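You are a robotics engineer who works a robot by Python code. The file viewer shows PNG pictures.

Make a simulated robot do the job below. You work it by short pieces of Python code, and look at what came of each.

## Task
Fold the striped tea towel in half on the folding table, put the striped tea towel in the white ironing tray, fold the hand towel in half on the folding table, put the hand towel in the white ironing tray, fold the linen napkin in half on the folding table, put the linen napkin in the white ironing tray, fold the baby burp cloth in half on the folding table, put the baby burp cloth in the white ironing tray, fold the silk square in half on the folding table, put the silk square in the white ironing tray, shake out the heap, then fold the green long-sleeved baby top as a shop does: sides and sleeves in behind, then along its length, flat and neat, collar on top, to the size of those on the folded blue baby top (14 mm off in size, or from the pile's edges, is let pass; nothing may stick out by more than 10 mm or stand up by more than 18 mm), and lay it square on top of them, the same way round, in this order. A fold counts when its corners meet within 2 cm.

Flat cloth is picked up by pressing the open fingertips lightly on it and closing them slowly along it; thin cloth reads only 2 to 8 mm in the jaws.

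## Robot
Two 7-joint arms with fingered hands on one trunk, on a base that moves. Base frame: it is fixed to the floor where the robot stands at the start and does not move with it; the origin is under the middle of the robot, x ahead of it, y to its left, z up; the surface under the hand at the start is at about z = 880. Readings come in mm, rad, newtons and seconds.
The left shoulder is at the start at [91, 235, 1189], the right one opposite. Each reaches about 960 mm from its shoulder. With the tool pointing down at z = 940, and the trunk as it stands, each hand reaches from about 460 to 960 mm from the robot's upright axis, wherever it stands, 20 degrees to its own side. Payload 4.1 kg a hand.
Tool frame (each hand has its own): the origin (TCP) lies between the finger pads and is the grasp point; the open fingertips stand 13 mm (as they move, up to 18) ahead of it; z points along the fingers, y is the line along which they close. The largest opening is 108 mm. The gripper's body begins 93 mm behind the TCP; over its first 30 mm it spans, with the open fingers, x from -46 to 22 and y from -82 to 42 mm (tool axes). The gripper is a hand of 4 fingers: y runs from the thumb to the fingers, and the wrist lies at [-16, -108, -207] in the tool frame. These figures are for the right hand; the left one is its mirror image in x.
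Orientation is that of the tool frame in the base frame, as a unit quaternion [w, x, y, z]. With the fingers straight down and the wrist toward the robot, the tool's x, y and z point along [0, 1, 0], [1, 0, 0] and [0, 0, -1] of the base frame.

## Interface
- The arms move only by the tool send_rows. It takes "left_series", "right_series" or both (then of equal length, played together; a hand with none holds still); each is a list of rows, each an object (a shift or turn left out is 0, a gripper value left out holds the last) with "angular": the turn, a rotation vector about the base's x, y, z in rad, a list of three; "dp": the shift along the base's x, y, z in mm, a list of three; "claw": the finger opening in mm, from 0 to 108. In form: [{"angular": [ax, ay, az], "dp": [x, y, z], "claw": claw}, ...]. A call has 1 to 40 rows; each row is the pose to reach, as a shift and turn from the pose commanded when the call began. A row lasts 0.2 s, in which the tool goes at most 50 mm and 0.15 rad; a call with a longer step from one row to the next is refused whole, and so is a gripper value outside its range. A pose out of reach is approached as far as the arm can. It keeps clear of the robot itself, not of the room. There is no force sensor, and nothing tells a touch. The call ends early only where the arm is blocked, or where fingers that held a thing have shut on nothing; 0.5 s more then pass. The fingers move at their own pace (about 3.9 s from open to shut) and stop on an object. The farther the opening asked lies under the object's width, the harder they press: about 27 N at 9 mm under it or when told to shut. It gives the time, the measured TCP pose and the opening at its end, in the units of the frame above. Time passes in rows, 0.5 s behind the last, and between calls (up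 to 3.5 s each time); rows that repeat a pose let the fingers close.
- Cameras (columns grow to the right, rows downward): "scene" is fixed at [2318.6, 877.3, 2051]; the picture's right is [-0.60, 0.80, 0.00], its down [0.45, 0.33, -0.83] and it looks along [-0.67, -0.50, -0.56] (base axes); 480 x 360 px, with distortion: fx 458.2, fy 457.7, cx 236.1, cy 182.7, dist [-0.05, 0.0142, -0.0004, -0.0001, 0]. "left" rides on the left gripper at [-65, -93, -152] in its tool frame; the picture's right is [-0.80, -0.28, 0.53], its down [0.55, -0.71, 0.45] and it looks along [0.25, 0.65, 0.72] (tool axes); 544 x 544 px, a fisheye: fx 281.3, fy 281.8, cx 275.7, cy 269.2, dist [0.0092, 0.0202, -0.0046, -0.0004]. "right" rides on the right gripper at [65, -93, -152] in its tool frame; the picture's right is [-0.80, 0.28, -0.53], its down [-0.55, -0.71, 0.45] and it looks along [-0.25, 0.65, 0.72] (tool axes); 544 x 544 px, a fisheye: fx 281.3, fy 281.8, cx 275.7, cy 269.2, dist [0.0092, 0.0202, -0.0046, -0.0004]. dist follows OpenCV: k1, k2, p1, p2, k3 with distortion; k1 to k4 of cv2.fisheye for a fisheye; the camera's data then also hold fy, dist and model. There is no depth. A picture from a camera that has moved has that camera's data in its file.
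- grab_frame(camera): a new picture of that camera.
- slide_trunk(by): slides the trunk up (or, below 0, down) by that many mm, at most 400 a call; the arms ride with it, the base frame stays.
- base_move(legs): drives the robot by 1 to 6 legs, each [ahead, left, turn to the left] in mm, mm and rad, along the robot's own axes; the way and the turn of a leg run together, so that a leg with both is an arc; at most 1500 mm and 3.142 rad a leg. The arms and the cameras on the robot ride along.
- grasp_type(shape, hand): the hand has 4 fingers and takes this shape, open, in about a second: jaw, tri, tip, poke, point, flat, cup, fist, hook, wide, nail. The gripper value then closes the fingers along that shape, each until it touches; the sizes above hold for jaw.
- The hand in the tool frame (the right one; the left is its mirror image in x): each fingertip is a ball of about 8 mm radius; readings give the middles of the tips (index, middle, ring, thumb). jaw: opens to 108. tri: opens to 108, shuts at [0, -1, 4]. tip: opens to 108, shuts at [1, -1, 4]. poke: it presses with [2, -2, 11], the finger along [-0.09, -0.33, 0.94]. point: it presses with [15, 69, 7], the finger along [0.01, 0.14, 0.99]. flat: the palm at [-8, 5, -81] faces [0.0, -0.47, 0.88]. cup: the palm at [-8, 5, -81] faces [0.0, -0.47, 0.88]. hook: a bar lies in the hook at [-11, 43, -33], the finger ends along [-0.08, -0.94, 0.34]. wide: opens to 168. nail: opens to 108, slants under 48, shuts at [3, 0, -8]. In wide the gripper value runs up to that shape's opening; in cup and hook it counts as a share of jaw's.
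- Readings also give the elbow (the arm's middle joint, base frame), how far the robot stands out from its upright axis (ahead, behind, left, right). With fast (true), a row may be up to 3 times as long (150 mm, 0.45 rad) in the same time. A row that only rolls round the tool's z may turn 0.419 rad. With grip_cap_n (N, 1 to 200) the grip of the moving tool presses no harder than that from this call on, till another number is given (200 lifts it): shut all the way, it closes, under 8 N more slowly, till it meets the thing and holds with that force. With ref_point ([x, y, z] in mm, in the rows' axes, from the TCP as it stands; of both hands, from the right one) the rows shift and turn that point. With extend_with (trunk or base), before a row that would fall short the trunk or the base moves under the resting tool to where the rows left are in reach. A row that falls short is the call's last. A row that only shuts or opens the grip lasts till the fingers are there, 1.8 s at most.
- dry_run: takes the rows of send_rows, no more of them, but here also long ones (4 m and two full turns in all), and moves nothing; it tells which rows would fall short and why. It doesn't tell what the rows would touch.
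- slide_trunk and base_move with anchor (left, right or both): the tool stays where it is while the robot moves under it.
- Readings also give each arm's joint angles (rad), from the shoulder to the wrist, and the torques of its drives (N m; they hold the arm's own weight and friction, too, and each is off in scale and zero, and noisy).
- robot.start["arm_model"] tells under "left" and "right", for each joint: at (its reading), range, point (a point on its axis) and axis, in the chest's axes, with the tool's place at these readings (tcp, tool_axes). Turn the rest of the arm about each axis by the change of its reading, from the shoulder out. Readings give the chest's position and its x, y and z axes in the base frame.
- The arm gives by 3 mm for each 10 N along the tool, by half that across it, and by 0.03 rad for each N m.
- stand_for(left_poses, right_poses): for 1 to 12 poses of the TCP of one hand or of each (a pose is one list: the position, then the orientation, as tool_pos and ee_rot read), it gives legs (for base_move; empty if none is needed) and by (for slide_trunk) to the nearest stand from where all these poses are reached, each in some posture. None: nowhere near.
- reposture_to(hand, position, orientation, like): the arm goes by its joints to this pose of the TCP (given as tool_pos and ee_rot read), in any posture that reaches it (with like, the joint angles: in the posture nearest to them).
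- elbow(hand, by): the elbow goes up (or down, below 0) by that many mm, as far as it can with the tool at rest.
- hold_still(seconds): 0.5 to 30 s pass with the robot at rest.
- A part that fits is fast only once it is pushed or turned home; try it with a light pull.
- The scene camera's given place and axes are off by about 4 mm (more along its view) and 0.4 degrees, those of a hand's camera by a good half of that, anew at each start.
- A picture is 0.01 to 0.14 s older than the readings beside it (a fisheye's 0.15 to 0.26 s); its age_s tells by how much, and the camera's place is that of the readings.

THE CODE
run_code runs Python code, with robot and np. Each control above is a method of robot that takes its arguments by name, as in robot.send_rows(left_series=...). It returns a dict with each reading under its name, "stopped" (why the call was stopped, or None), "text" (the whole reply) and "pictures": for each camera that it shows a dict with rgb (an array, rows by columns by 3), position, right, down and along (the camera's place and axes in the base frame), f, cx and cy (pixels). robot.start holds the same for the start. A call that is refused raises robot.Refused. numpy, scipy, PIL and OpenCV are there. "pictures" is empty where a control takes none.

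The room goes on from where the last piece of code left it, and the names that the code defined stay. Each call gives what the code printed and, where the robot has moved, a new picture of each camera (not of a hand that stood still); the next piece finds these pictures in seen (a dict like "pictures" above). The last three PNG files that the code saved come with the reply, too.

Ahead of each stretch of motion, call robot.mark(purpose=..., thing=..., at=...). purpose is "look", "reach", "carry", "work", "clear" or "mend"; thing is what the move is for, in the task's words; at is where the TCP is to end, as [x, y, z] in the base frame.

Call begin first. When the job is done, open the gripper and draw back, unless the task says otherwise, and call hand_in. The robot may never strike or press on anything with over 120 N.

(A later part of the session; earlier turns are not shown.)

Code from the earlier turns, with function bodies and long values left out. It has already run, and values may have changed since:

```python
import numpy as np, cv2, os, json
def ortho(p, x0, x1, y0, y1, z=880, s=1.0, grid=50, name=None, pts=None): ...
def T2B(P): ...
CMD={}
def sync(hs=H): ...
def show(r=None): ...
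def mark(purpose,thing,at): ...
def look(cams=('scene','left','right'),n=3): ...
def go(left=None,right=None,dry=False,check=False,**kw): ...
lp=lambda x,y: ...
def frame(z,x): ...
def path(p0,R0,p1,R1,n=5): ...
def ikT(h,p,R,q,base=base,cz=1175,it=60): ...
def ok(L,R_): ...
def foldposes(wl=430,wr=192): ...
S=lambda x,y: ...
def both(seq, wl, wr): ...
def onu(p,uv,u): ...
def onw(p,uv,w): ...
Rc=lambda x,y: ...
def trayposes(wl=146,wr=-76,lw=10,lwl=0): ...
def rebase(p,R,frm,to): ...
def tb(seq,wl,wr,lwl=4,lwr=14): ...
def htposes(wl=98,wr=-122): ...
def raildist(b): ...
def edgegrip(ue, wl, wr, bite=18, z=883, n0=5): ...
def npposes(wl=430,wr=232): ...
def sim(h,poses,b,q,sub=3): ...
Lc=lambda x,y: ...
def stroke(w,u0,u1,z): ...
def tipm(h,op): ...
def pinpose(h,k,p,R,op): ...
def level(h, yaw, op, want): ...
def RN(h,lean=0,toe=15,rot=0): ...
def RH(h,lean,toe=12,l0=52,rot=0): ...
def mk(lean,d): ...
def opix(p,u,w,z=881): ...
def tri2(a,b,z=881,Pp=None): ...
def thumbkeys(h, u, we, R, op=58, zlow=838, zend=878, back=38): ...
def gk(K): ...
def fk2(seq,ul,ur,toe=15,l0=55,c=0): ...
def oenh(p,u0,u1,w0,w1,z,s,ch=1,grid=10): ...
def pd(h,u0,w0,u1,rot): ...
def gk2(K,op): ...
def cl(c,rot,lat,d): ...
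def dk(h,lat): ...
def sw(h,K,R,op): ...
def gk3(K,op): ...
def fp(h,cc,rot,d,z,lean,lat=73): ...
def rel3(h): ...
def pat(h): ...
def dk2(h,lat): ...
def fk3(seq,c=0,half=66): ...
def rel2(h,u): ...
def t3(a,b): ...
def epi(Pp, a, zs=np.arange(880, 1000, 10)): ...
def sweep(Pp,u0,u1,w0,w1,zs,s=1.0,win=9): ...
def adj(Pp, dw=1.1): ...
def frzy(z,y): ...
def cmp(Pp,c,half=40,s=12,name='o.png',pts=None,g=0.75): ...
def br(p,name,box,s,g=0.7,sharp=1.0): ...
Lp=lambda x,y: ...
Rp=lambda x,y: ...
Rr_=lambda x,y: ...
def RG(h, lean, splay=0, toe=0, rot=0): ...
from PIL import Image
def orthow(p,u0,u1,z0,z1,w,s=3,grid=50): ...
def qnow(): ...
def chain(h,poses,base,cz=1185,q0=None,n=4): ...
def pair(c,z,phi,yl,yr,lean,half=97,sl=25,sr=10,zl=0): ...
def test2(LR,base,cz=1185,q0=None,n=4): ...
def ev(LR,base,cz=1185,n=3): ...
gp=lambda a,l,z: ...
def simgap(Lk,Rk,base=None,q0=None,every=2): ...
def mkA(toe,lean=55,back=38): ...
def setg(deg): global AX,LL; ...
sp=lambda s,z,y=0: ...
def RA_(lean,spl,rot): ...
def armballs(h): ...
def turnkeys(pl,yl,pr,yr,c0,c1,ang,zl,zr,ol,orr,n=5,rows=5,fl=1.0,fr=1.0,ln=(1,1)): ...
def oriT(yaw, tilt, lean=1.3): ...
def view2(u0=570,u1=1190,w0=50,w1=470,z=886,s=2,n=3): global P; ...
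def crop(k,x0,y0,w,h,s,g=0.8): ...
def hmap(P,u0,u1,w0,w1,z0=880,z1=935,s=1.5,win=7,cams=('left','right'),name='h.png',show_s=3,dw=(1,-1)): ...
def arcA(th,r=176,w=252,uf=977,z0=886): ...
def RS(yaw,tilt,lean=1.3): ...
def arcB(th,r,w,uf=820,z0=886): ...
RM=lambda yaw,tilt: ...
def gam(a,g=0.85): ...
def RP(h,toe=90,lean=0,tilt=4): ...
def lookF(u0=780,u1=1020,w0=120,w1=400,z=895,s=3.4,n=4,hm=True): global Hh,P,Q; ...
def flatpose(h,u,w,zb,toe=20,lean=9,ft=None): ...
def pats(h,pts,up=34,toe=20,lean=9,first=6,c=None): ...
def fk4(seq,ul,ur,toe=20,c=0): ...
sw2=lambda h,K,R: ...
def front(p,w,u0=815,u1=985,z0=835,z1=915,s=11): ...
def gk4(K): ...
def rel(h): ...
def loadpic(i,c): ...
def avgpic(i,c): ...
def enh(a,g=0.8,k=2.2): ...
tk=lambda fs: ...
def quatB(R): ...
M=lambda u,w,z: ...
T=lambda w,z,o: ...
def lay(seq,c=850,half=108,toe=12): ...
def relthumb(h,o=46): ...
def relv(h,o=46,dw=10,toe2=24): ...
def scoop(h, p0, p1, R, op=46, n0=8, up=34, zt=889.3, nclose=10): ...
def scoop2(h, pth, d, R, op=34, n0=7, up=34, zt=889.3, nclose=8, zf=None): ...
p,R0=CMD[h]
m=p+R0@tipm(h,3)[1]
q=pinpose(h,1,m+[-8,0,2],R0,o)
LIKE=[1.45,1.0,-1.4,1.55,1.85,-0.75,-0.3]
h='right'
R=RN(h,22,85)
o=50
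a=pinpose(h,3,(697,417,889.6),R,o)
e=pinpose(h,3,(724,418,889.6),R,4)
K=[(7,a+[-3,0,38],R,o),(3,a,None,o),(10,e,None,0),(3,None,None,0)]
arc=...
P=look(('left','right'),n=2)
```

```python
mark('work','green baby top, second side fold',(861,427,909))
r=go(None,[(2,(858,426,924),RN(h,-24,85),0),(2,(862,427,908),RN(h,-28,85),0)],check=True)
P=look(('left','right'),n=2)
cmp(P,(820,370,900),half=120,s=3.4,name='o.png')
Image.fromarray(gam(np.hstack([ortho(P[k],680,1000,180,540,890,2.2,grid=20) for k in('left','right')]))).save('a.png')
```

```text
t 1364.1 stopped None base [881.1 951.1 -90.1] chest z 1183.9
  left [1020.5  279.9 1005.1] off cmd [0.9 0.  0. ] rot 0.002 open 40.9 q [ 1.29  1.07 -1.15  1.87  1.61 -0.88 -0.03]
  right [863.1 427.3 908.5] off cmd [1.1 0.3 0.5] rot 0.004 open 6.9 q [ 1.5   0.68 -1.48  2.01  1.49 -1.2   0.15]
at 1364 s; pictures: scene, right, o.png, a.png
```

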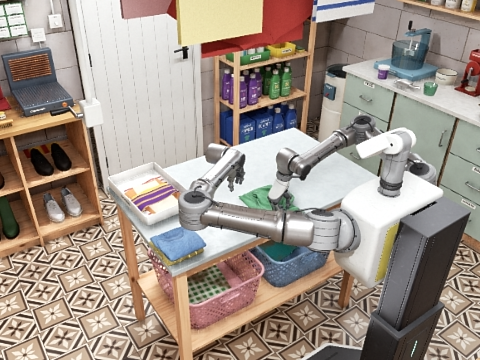

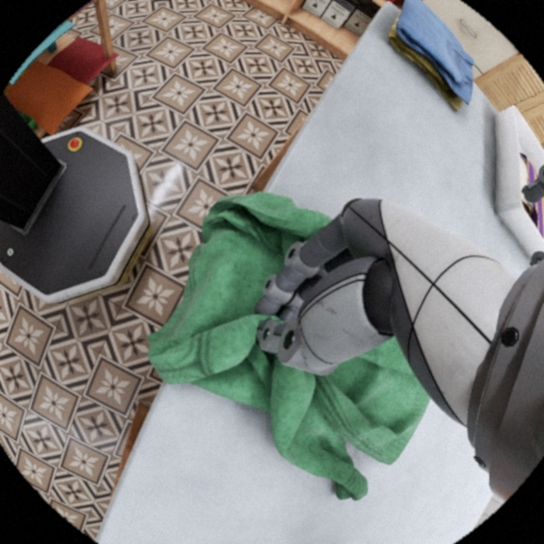

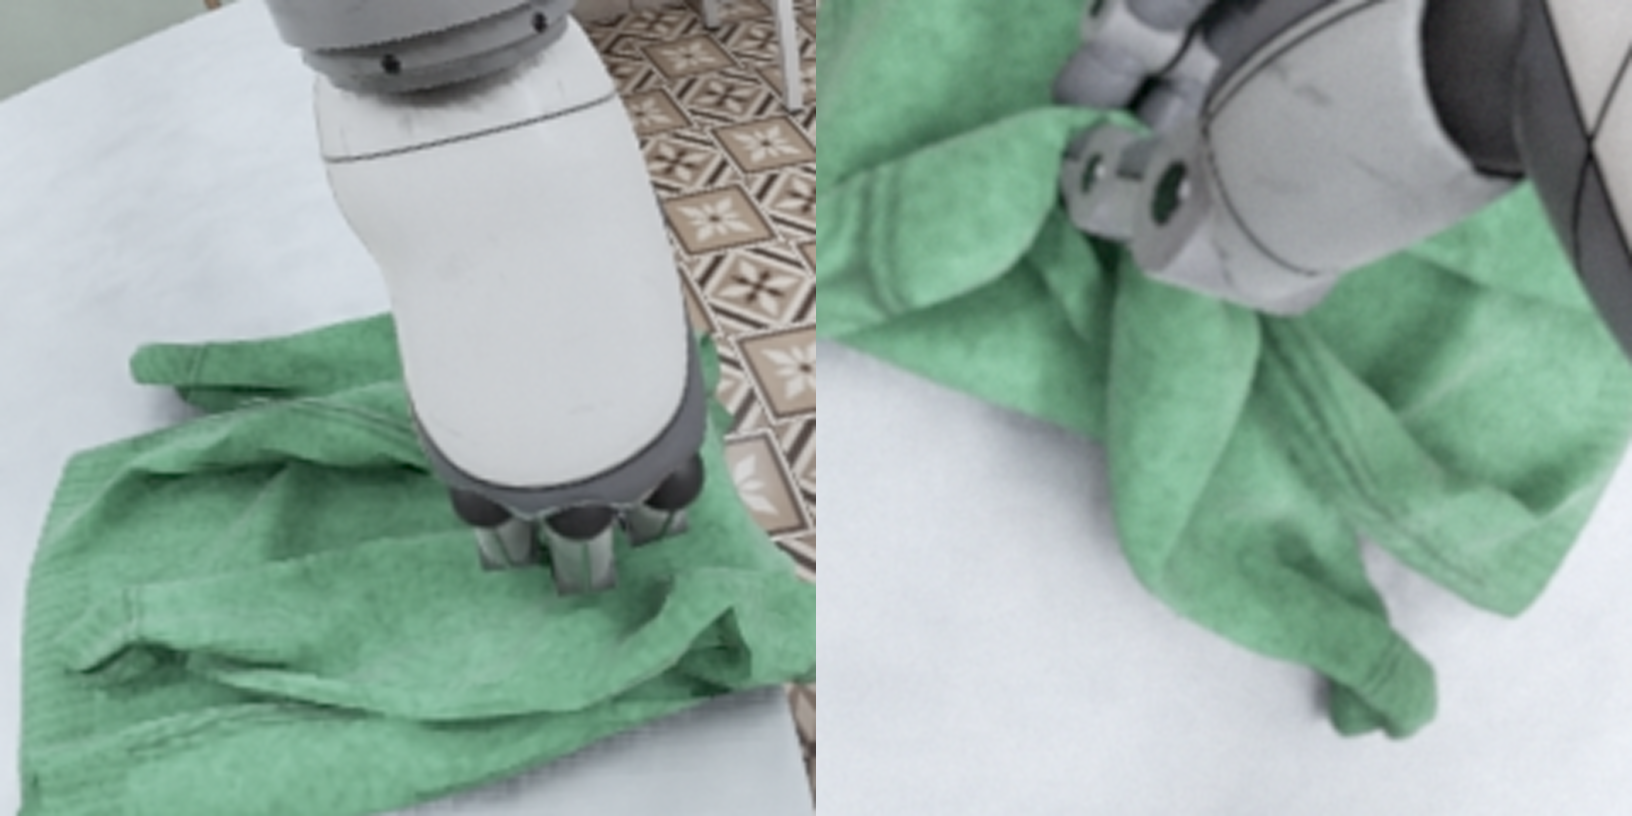

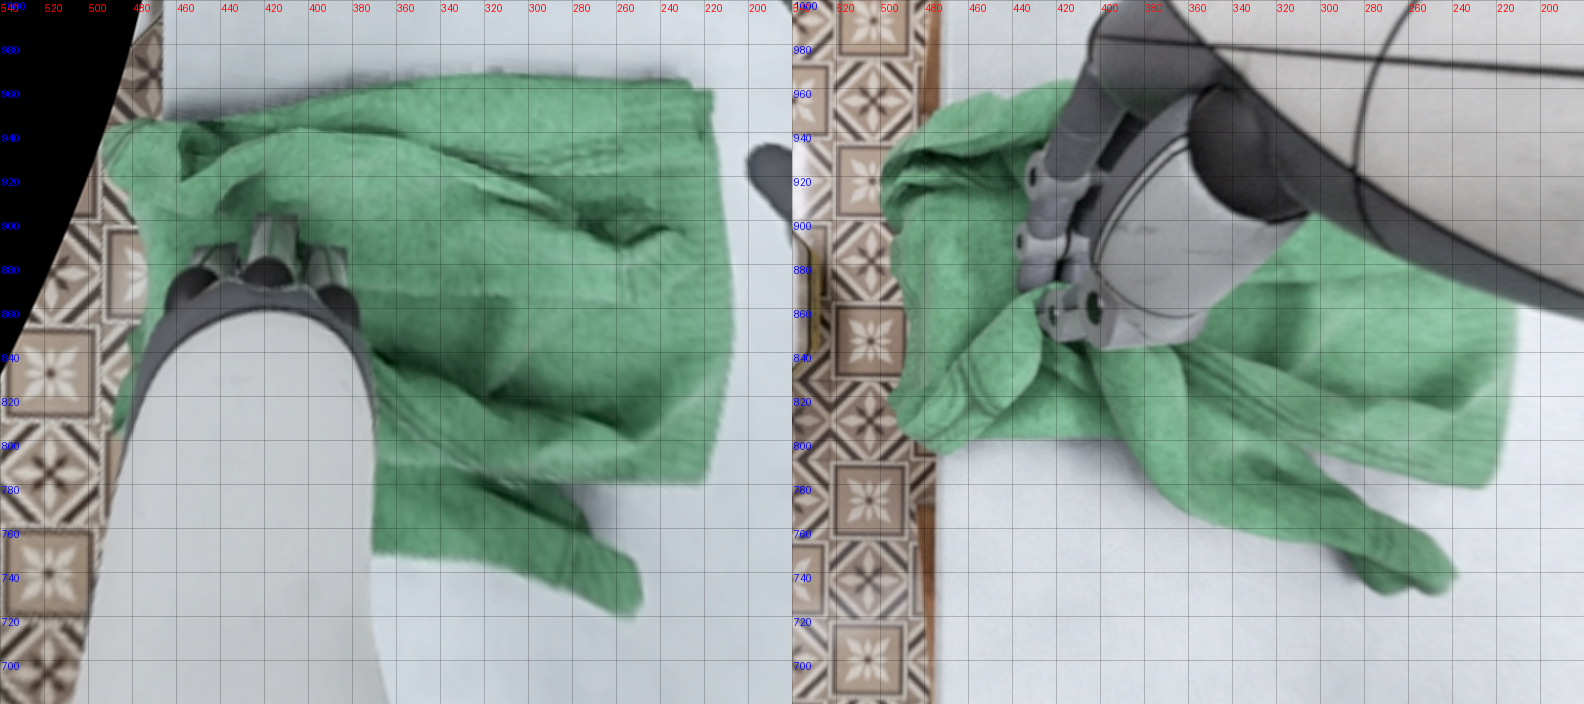

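```python
h='right'; p,R0=CMD[h]; m=p+R0@tipm(h,6)[1]; o=42
q=pinpose(h,1,m+[4,0,3],R0,o)
R=RN(h,26,85)
mark('clear','green baby top',(765,228,965))
K=[(7,q,R0,o),(1,None,None,o),(3,q+[-3,-4,42],RN(h,-18,85),o),(7,(762,228,968),RN(h,14,80),40)]
print(simgap(None,K))
r=go(None,K,check=True)
P=look(('left','right'),n=3)
cmp(P,(800,290,895),half=100,s=4.1,name='o.png')
Image.fromarray(gam(np.hstack([ortho(P[k],700,1000,180,540,890,2.2,grid=20) for k in('left','right')]))).save('a.png')
```

```text
('err', 0, 'mg', np.float64(0.42), 'min gap', 111, 'lowest elbow', 1154)
t 1369.0 stopped None base [881.1 951.1 -90.1] chest z 1179.0
  left [1020.   280.1 1005.2] off cmd [0.4 0.3 0.1] rot 0.001 open 40.9 q [ 1.3   1.08 -1.15  1.87  1.61 -0.88 -0.03]
  right [761.9 228.2 968. ] off cmd [-0.1  0.2  0. ] rot 0.006 open 41.0 q [ 1.22  0.89 -1.02  1.45  2.04 -0.96 -0.8 ]
at 1369 s; pictures: scene, right, o.png, a.png
```

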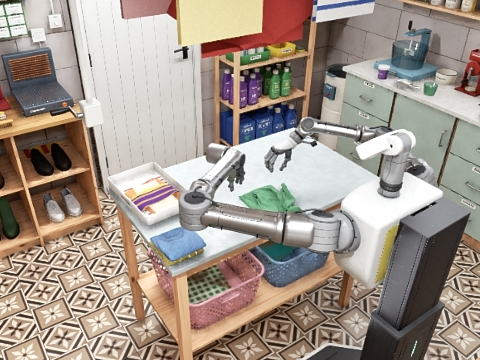

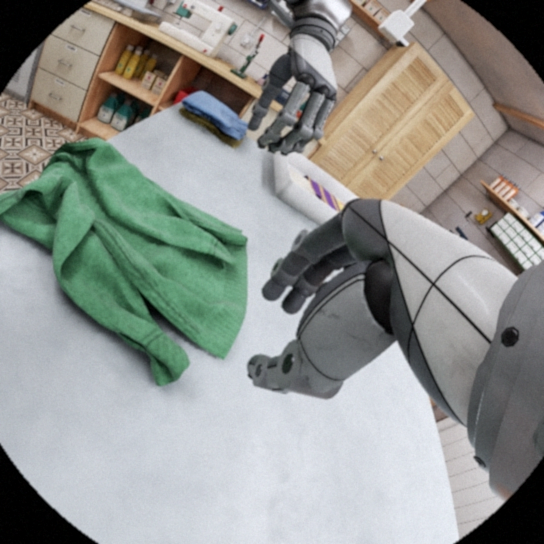

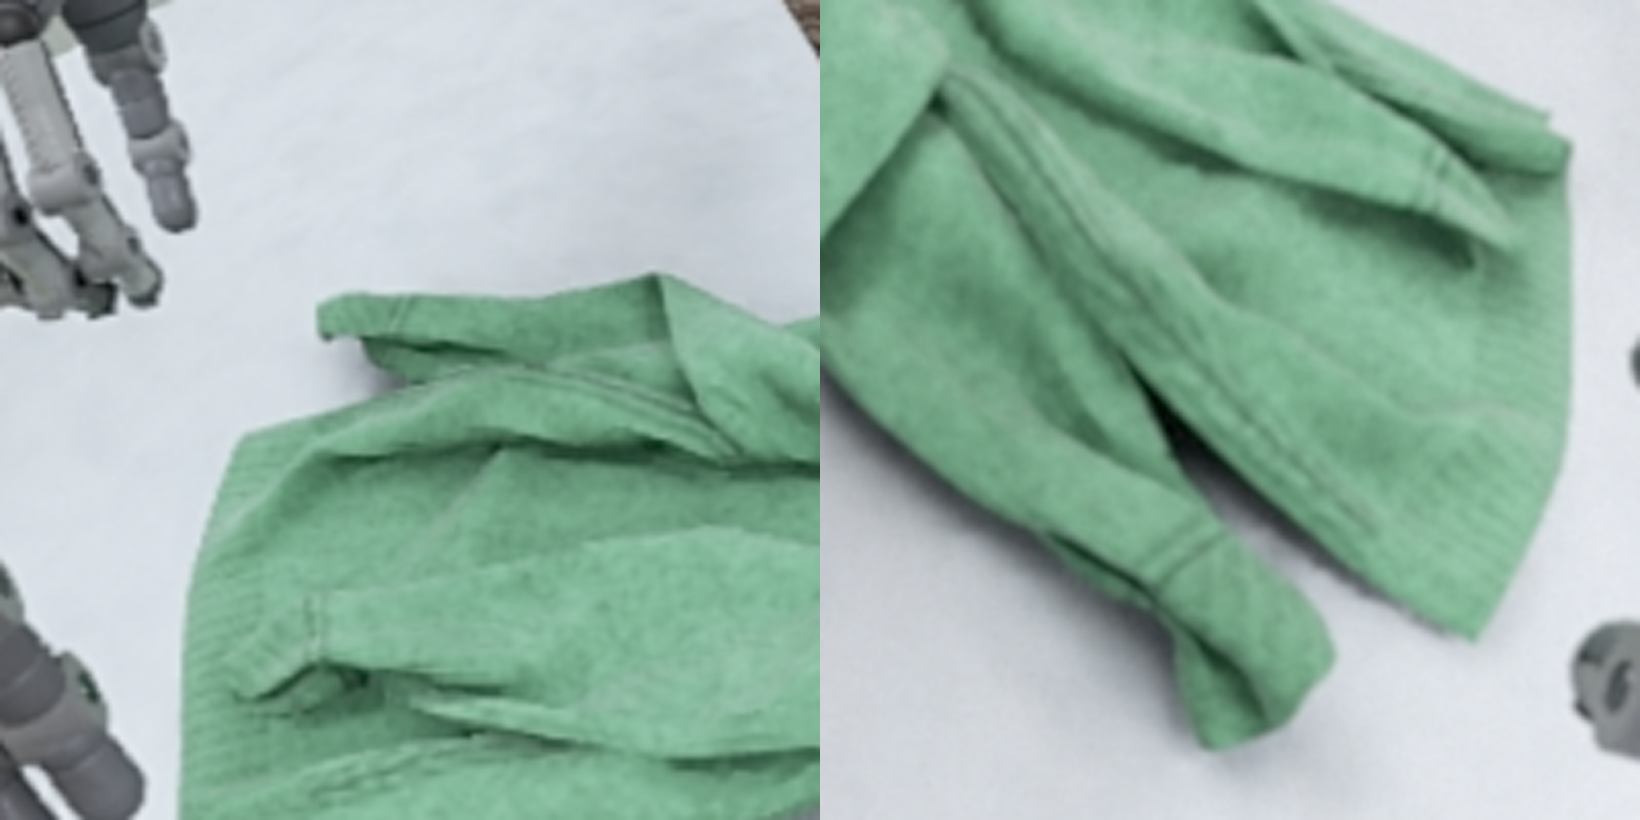

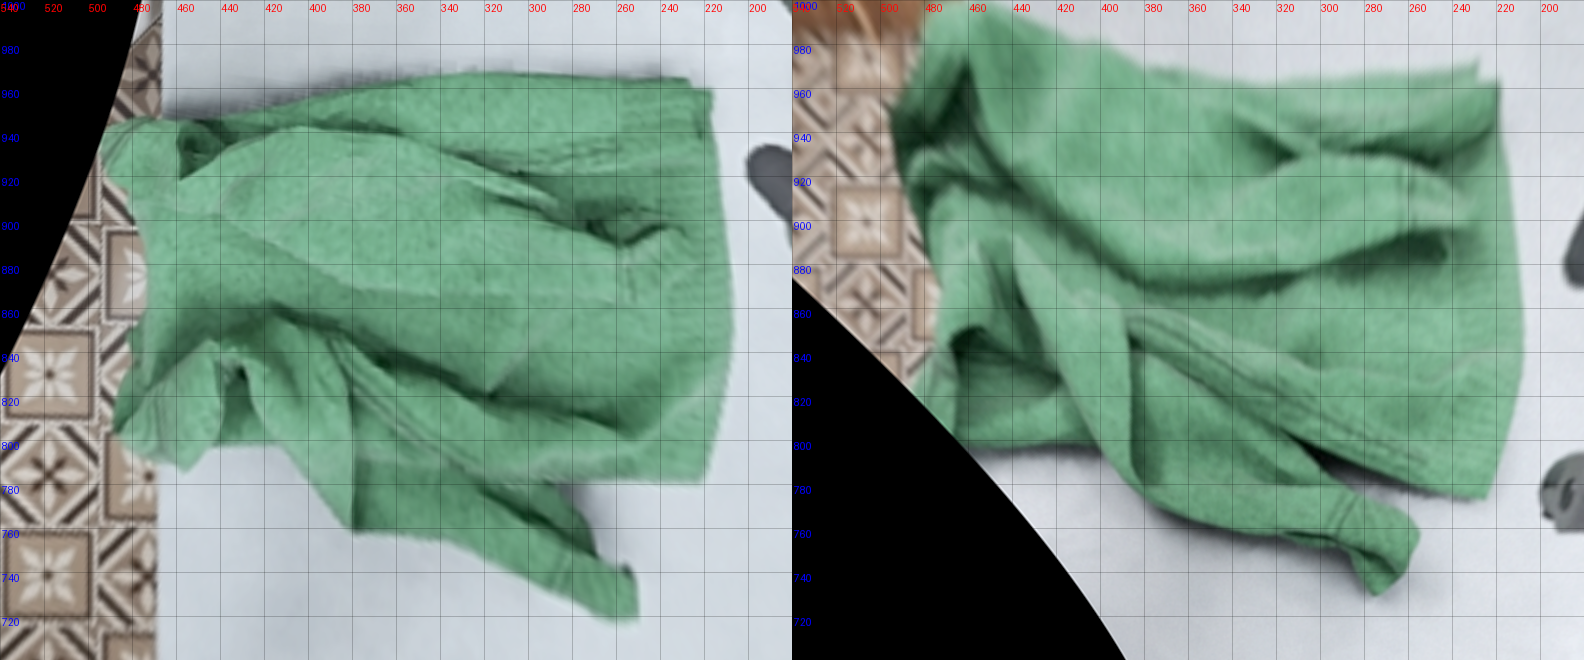

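```python
h='right'; R=RN(h,28,85)
K=scoop2(h,(787,239),(1,0),R,op=38,n0=3,up=26,zt=889.0)
print([np.round(k[1],1) for k in K[:3]], (K[1][1]+tipm(h,38)@R.T).round())
mark('reach','green baby top, hem corner',K[2][1])
r=go(None,K,check=True,grip_cap_n=10)
P=look(('left','right'),n=2); cmp(P,(795,240,895),half=55,s=7.5,name='o.png')
```

```text
[array([775.5, 238.7, 930.2]), array([778.5, 238.7, 904.2]), array([793.4, 237.4, 895.9])] [[805. 245. 913.]
 [803. 227. 913.]
 [800. 209. 917.]
 [756. 239. 889.]]
t 1373.9 stopped None base [881.1 951.1 -90.1] chest z 1179.0
  left [1019.9  279.9 1005.1] off cmd [0.3 0.  0. ] rot 0.001 open 40.9 q [ 1.3   1.08 -1.15  1.87  1.62 -0.88 -0.03]
  right [793.3 237.2 896. ] off cmd [-0.1 -0.2  0.1] rot 0.006 open 0.0 q [ 1.02  0.76 -0.87  1.31  2.18 -0.96 -1.14]
at 1374 s; pictures: scene, right, o.png
```

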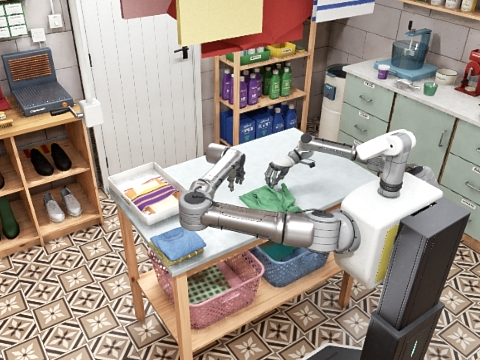

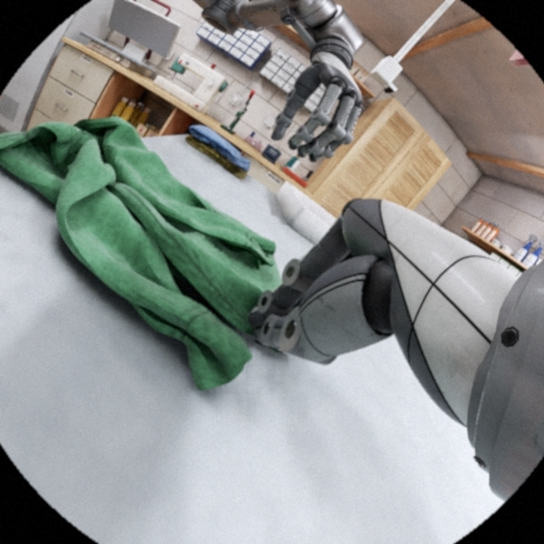

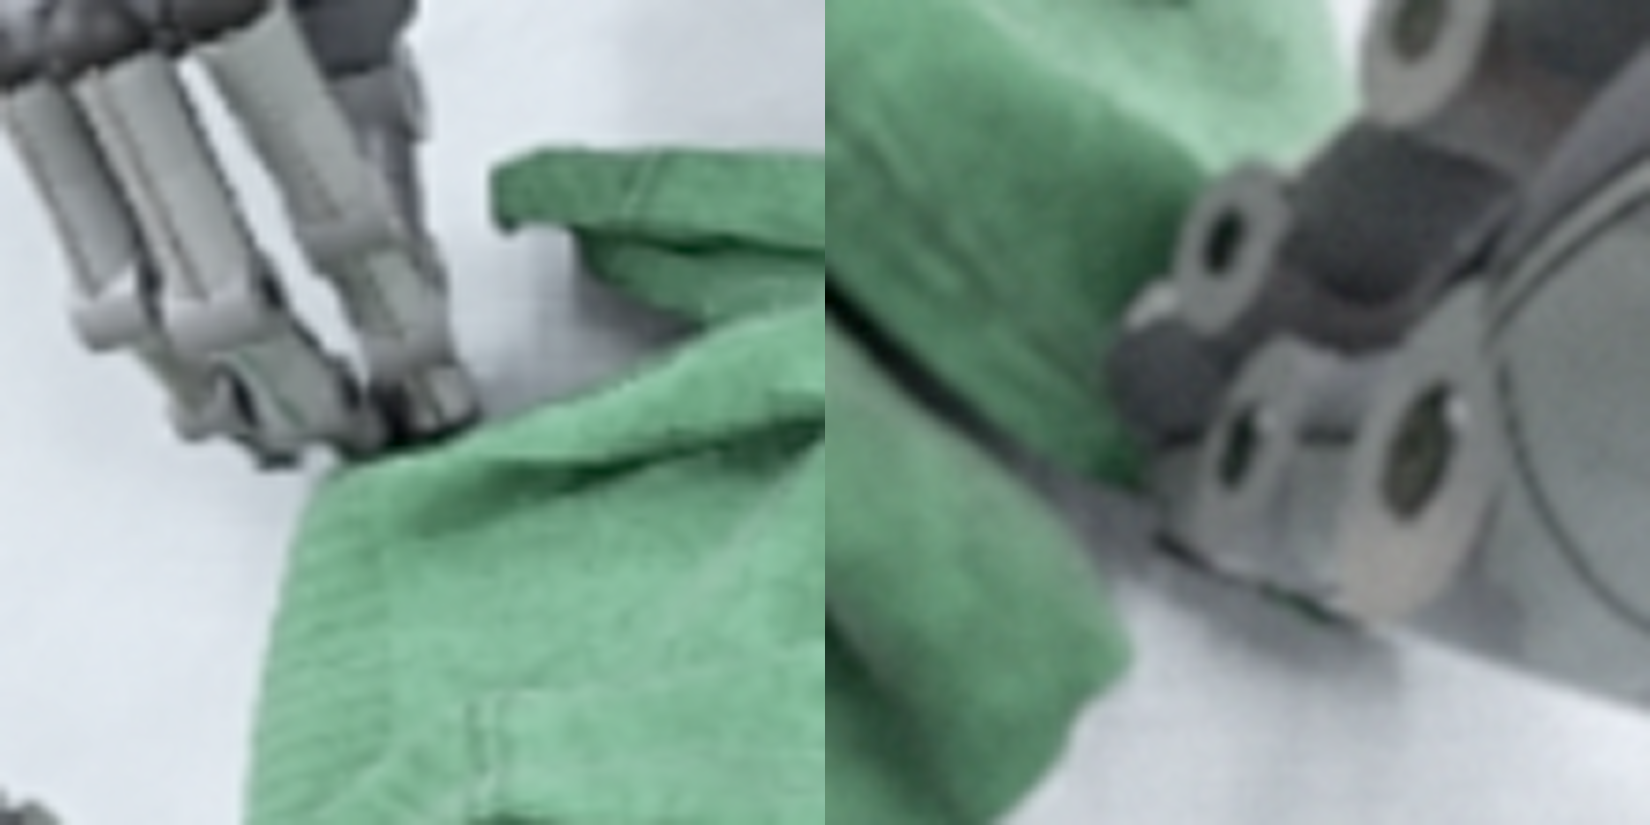

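```python
pts=[(732,275,883),(745,262,900),(765,262,890),(750,290,905),(760,290,885)]
cmp(P,(755,275,895),half=60,s=7,name='o.png',pts=pts)
Image.fromarray(gam(np.hstack([ortho(P[k],700,860,200,420,z,3.4,grid=20) for k,z in(('left',900),('right',900))]))).save('a.png')
```

```text
at 1374 s; pictures: o.png, a.png
```

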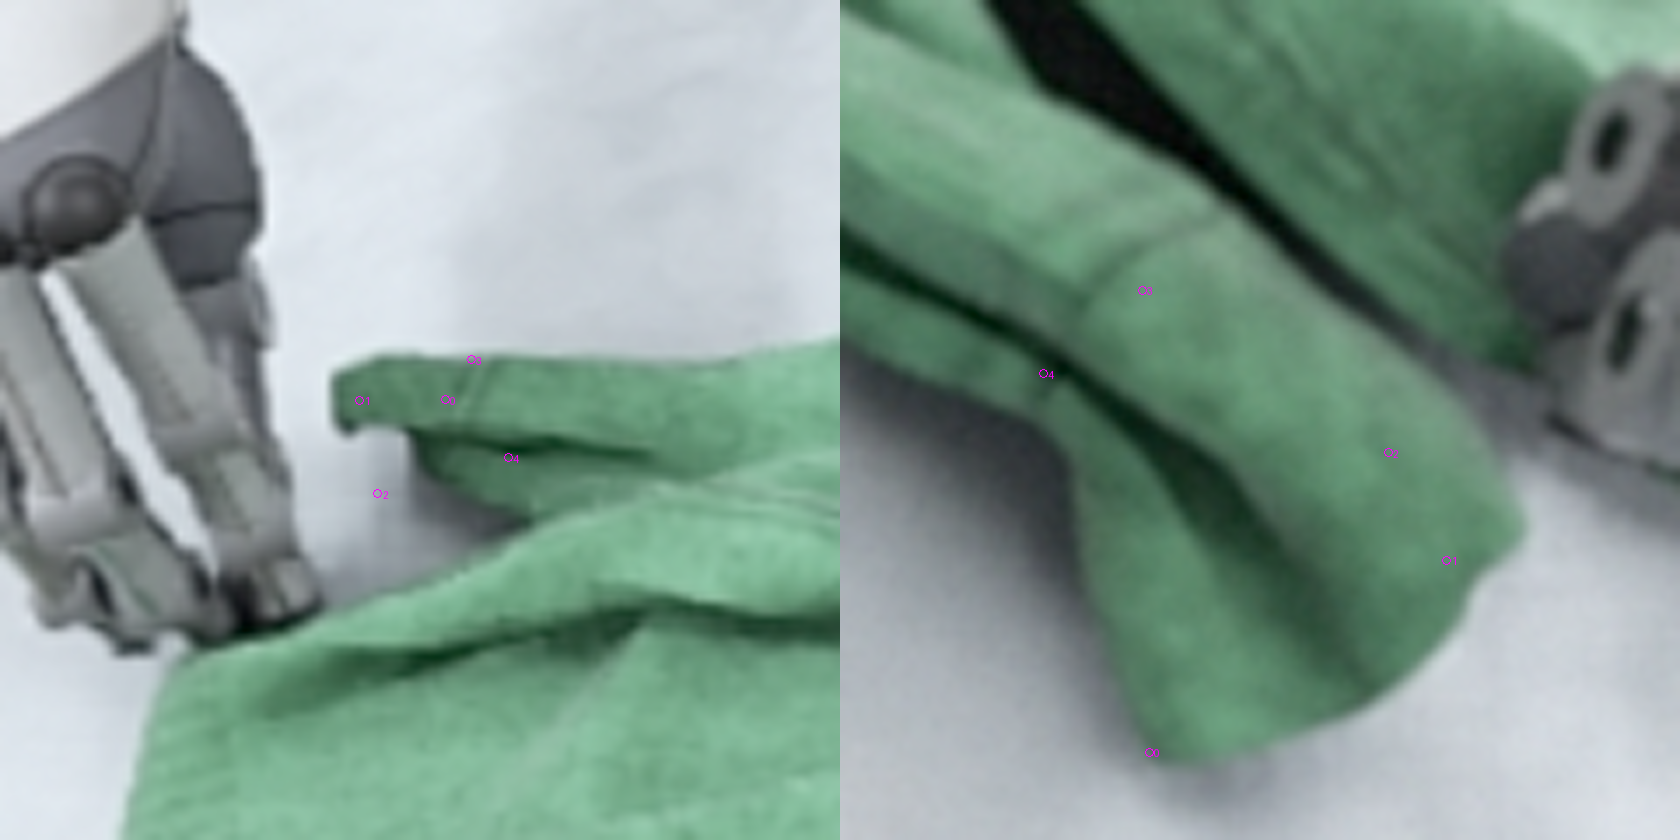

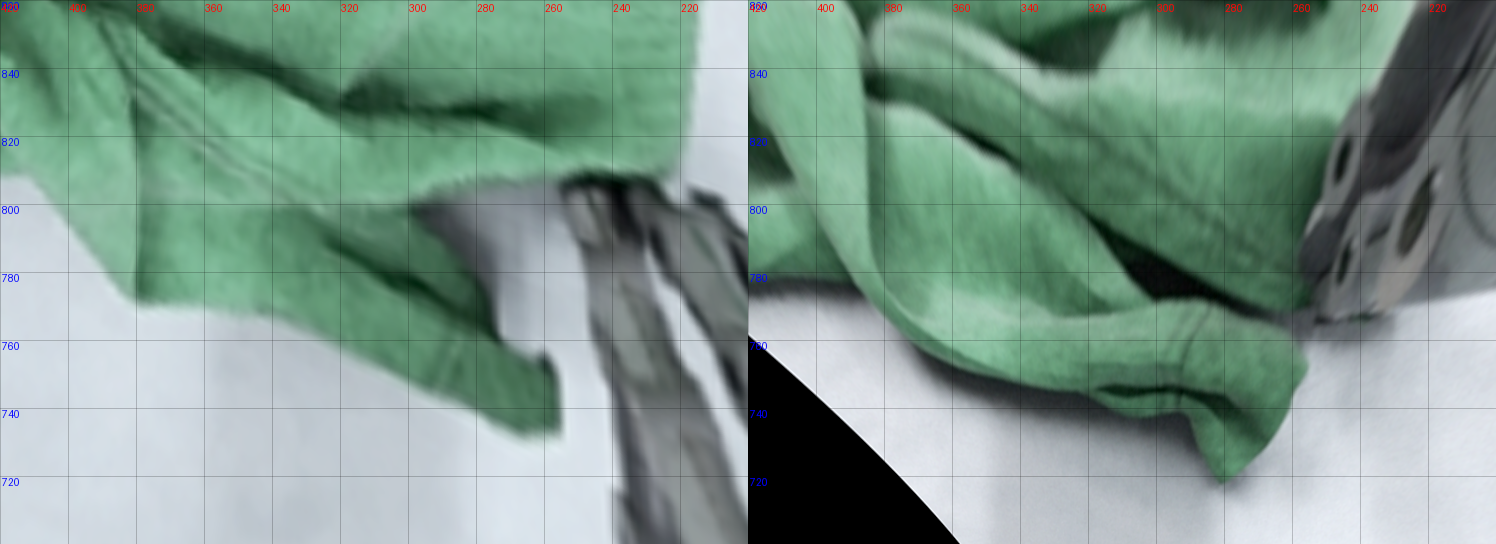

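```python
h='right'; R=RN(h,6,88); o=42
e=np.array([751,277,897.])
K=[(3,(784,238,928),RN(h,22,86),16),(5,e+[0,0,36],R,o),(3,e,None,o),(9,None,None,0),(3,None,None,0)]
mark('reach','green baby top, other cuff',e)
r=go(None,K,check=True,grip_cap_n=10)
P=look(('left','right'),n=2); cmp(P,(755,280,897),half=55,s=7.5,name='o.png')
```

```text
t 1379.5 stopped None base [881.1 951.1 -90.1] chest z 1178.3
  left [1019.8  279.8 1005.1] off cmd [ 0.3 -0.1  0. ] rot 0.001 open 40.9 q [ 1.3   1.08 -1.15  1.87  1.62 -0.88 -0.03]
  right [751.  277.1 897.3] off cmd [-0.   0.1  0.3] rot 0.003 open 7.0 q [ 1.17  0.9  -1.11  1.56  1.96 -0.99 -0.84]
at 1380 s; pictures: scene, right, o.png
```

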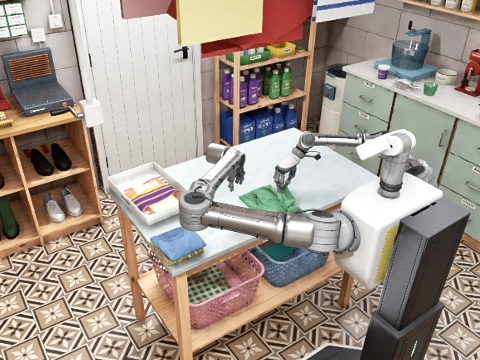

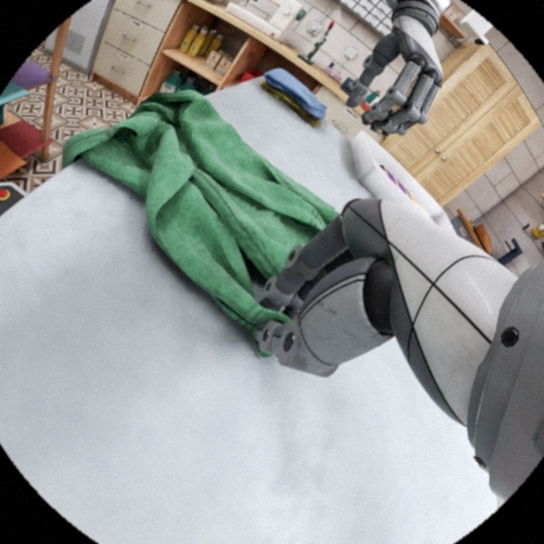

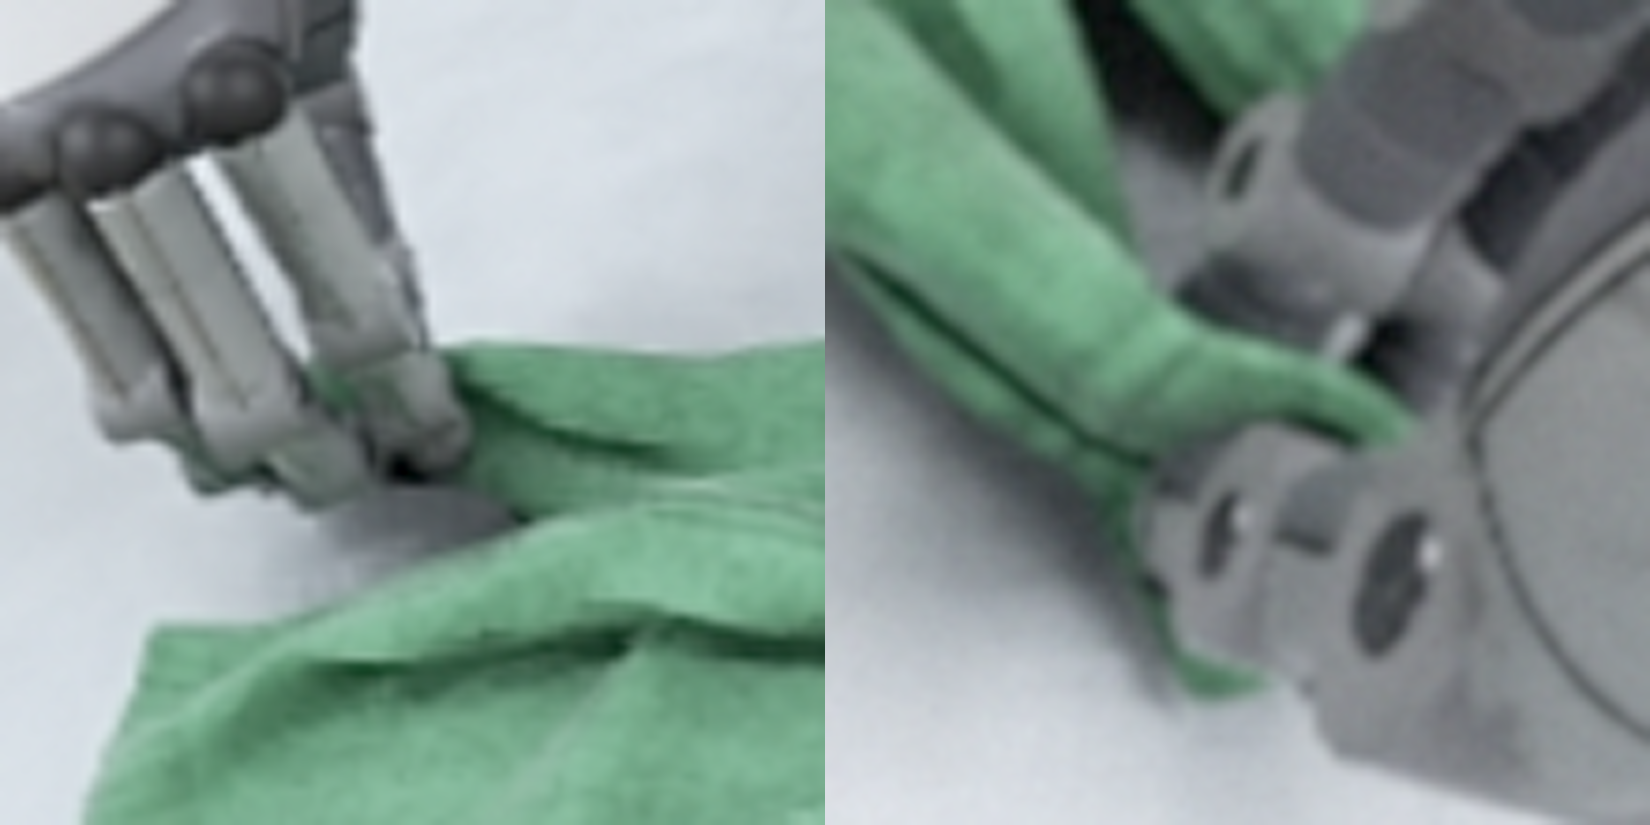

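```python
K=[(3,(757,286,945),RN(h,8,86),0),(3,(797,296,1002),RN(h,6,82),0),(3,(855,298,1022),RN(h,0,78),0)]
L=[(9,(1075,262,1005),RN('left',8,62),None)]
print(simgap(L,K))
mark('work','green baby top, other sleeve laid down the back',K[-1][1])
r=go(L,K,check=True)
P=look(('left','right'),n=2)
cmp(P,(835,360,925),half=115,s=3.55,name='o.png')
Image.fromarray(gam(np.hstack([ortho(P[k],700,1000,180,540,890,2.2,grid=20) for k in('left','right')]))).save('a.png')
```

```text
('err', 0, 'mg', np.float64(0.67), 'min gap', 133, 'lowest elbow', 1140)
t 1382.4 stopped None base [881.1 951.1 -90.1] chest z 1182.4
  left [1075.3  262.2 1004.9] off cmd [ 0.3  0.2 -0.1] rot 0.005 open 40.9 q [ 1.21  1.15 -1.06  1.79  1.76 -0.84 -0.26]
  right [ 855.5  297.8 1022.3] off cmd [ 0.5 -0.2  0.3] rot 0.004 open 6.9 q [ 1.46  0.85 -1.21  1.75  1.76 -0.97 -0.21]
at 1383 s; pictures: scene, right, left, o.png, a.png
```

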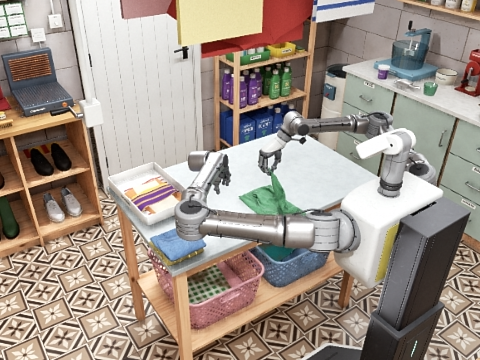

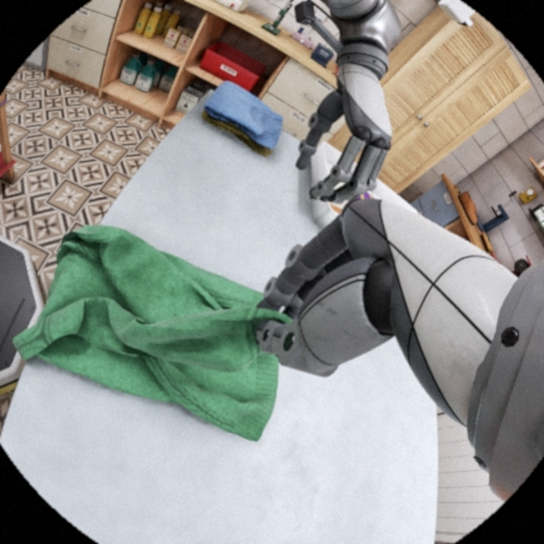

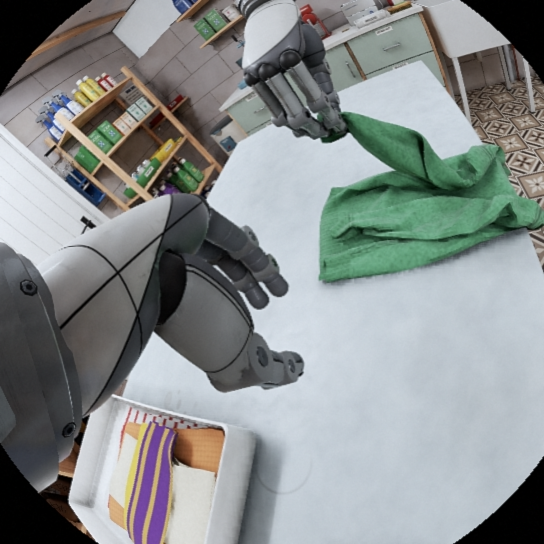

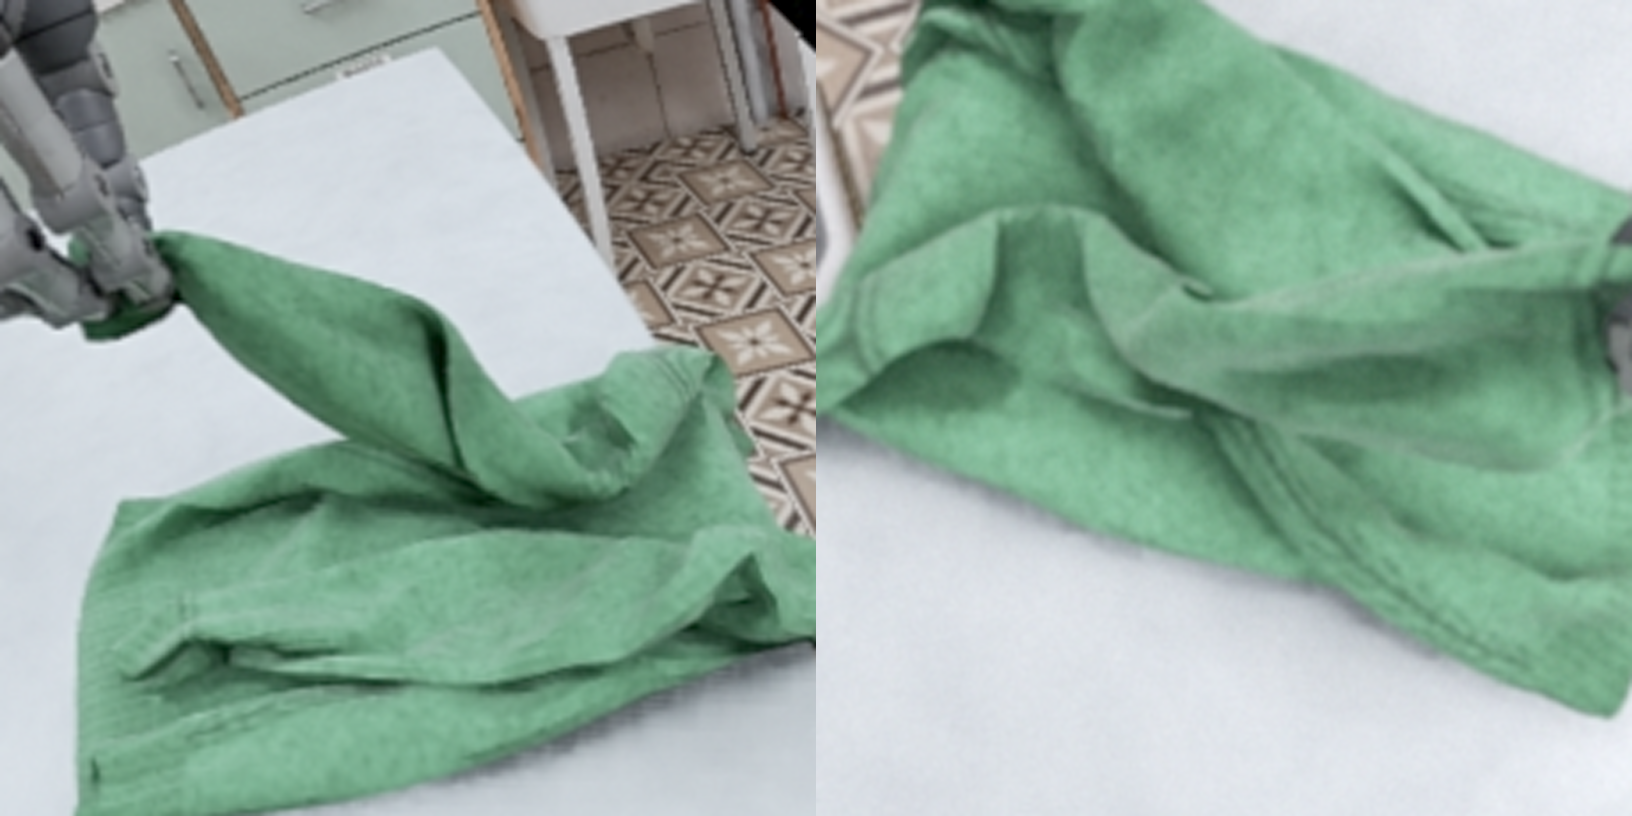

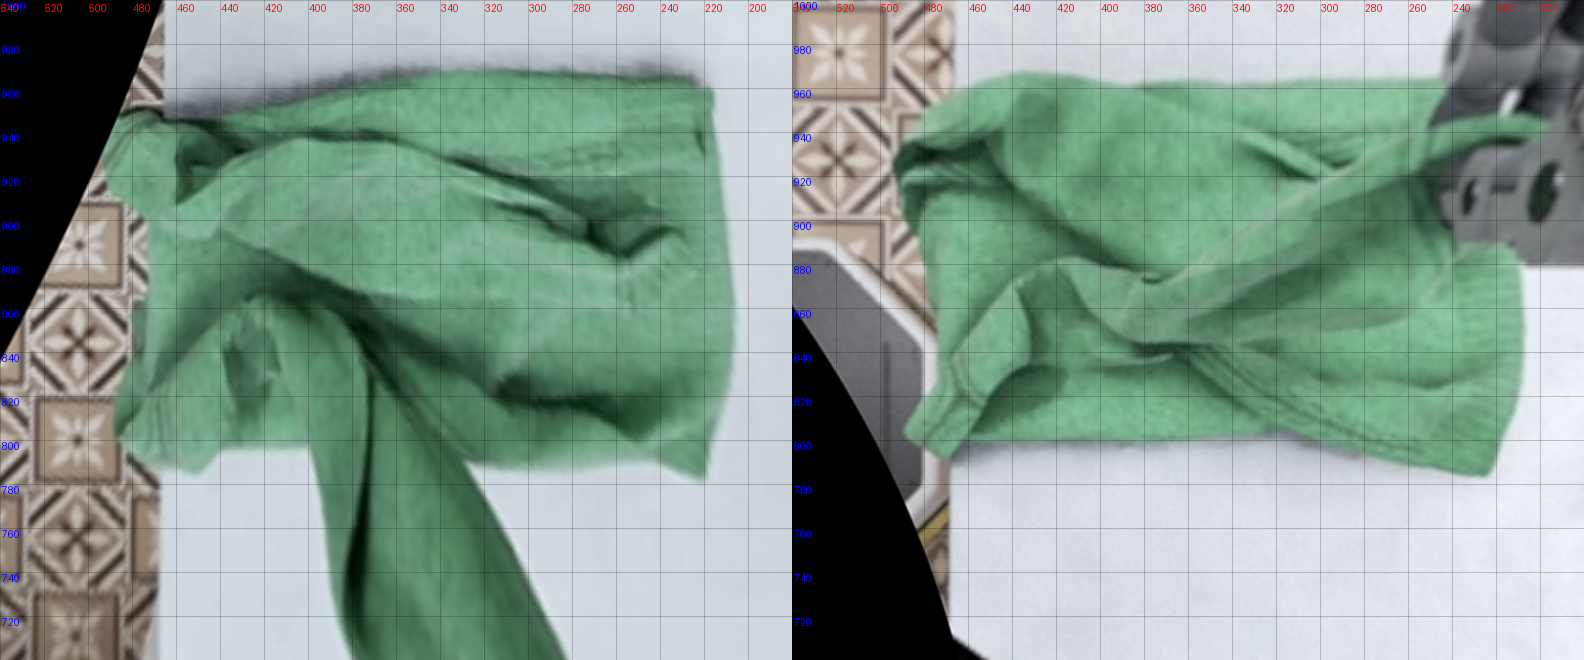

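```python
K=[(3,(900,285,1002),RN(h,-8,78),0),(3,(905,256,960),RN(h,-12,80),0),(2,(885,246,935),RN(h,-12,82),0)]
print(simgap(None,K))
mark('work','green baby top, other sleeve laid down the back',K[-1][1])
r=go(None,K,check=True)
P=look(('left','right'),n=2)
cmp(P,(850,350,910),half=115,s=3.55,name='o.png')
Image.fromarray(gam(np.hstack([ortho(P[k],720,1000,180,540,900,2.2,grid=20) for k in('left','right')]))).save('a.png')
```

```text
('err', 0, 'mg', np.float64(0.74), 'min gap', 68, 'lowest elbow', 1190)
t 1385.0 stopped None base [881.1 951.1 -90.1] chest z 1178.2
  left [1076.4  262.1 1005. ] off cmd [1.4 0.1 0. ] rot 0.005 open 40.9 q [ 1.22  1.15 -1.06  1.79  1.77 -0.85 -0.26]
  right [885.8 245.8 934.9] off cmd [ 0.8 -0.2 -0.1] rot 0.005 open 6.8 q [ 1.49  0.56 -1.32  1.36  1.74 -1.1  -0.39]
at 1385 s; pictures: scene, right, o.png, a.png
```

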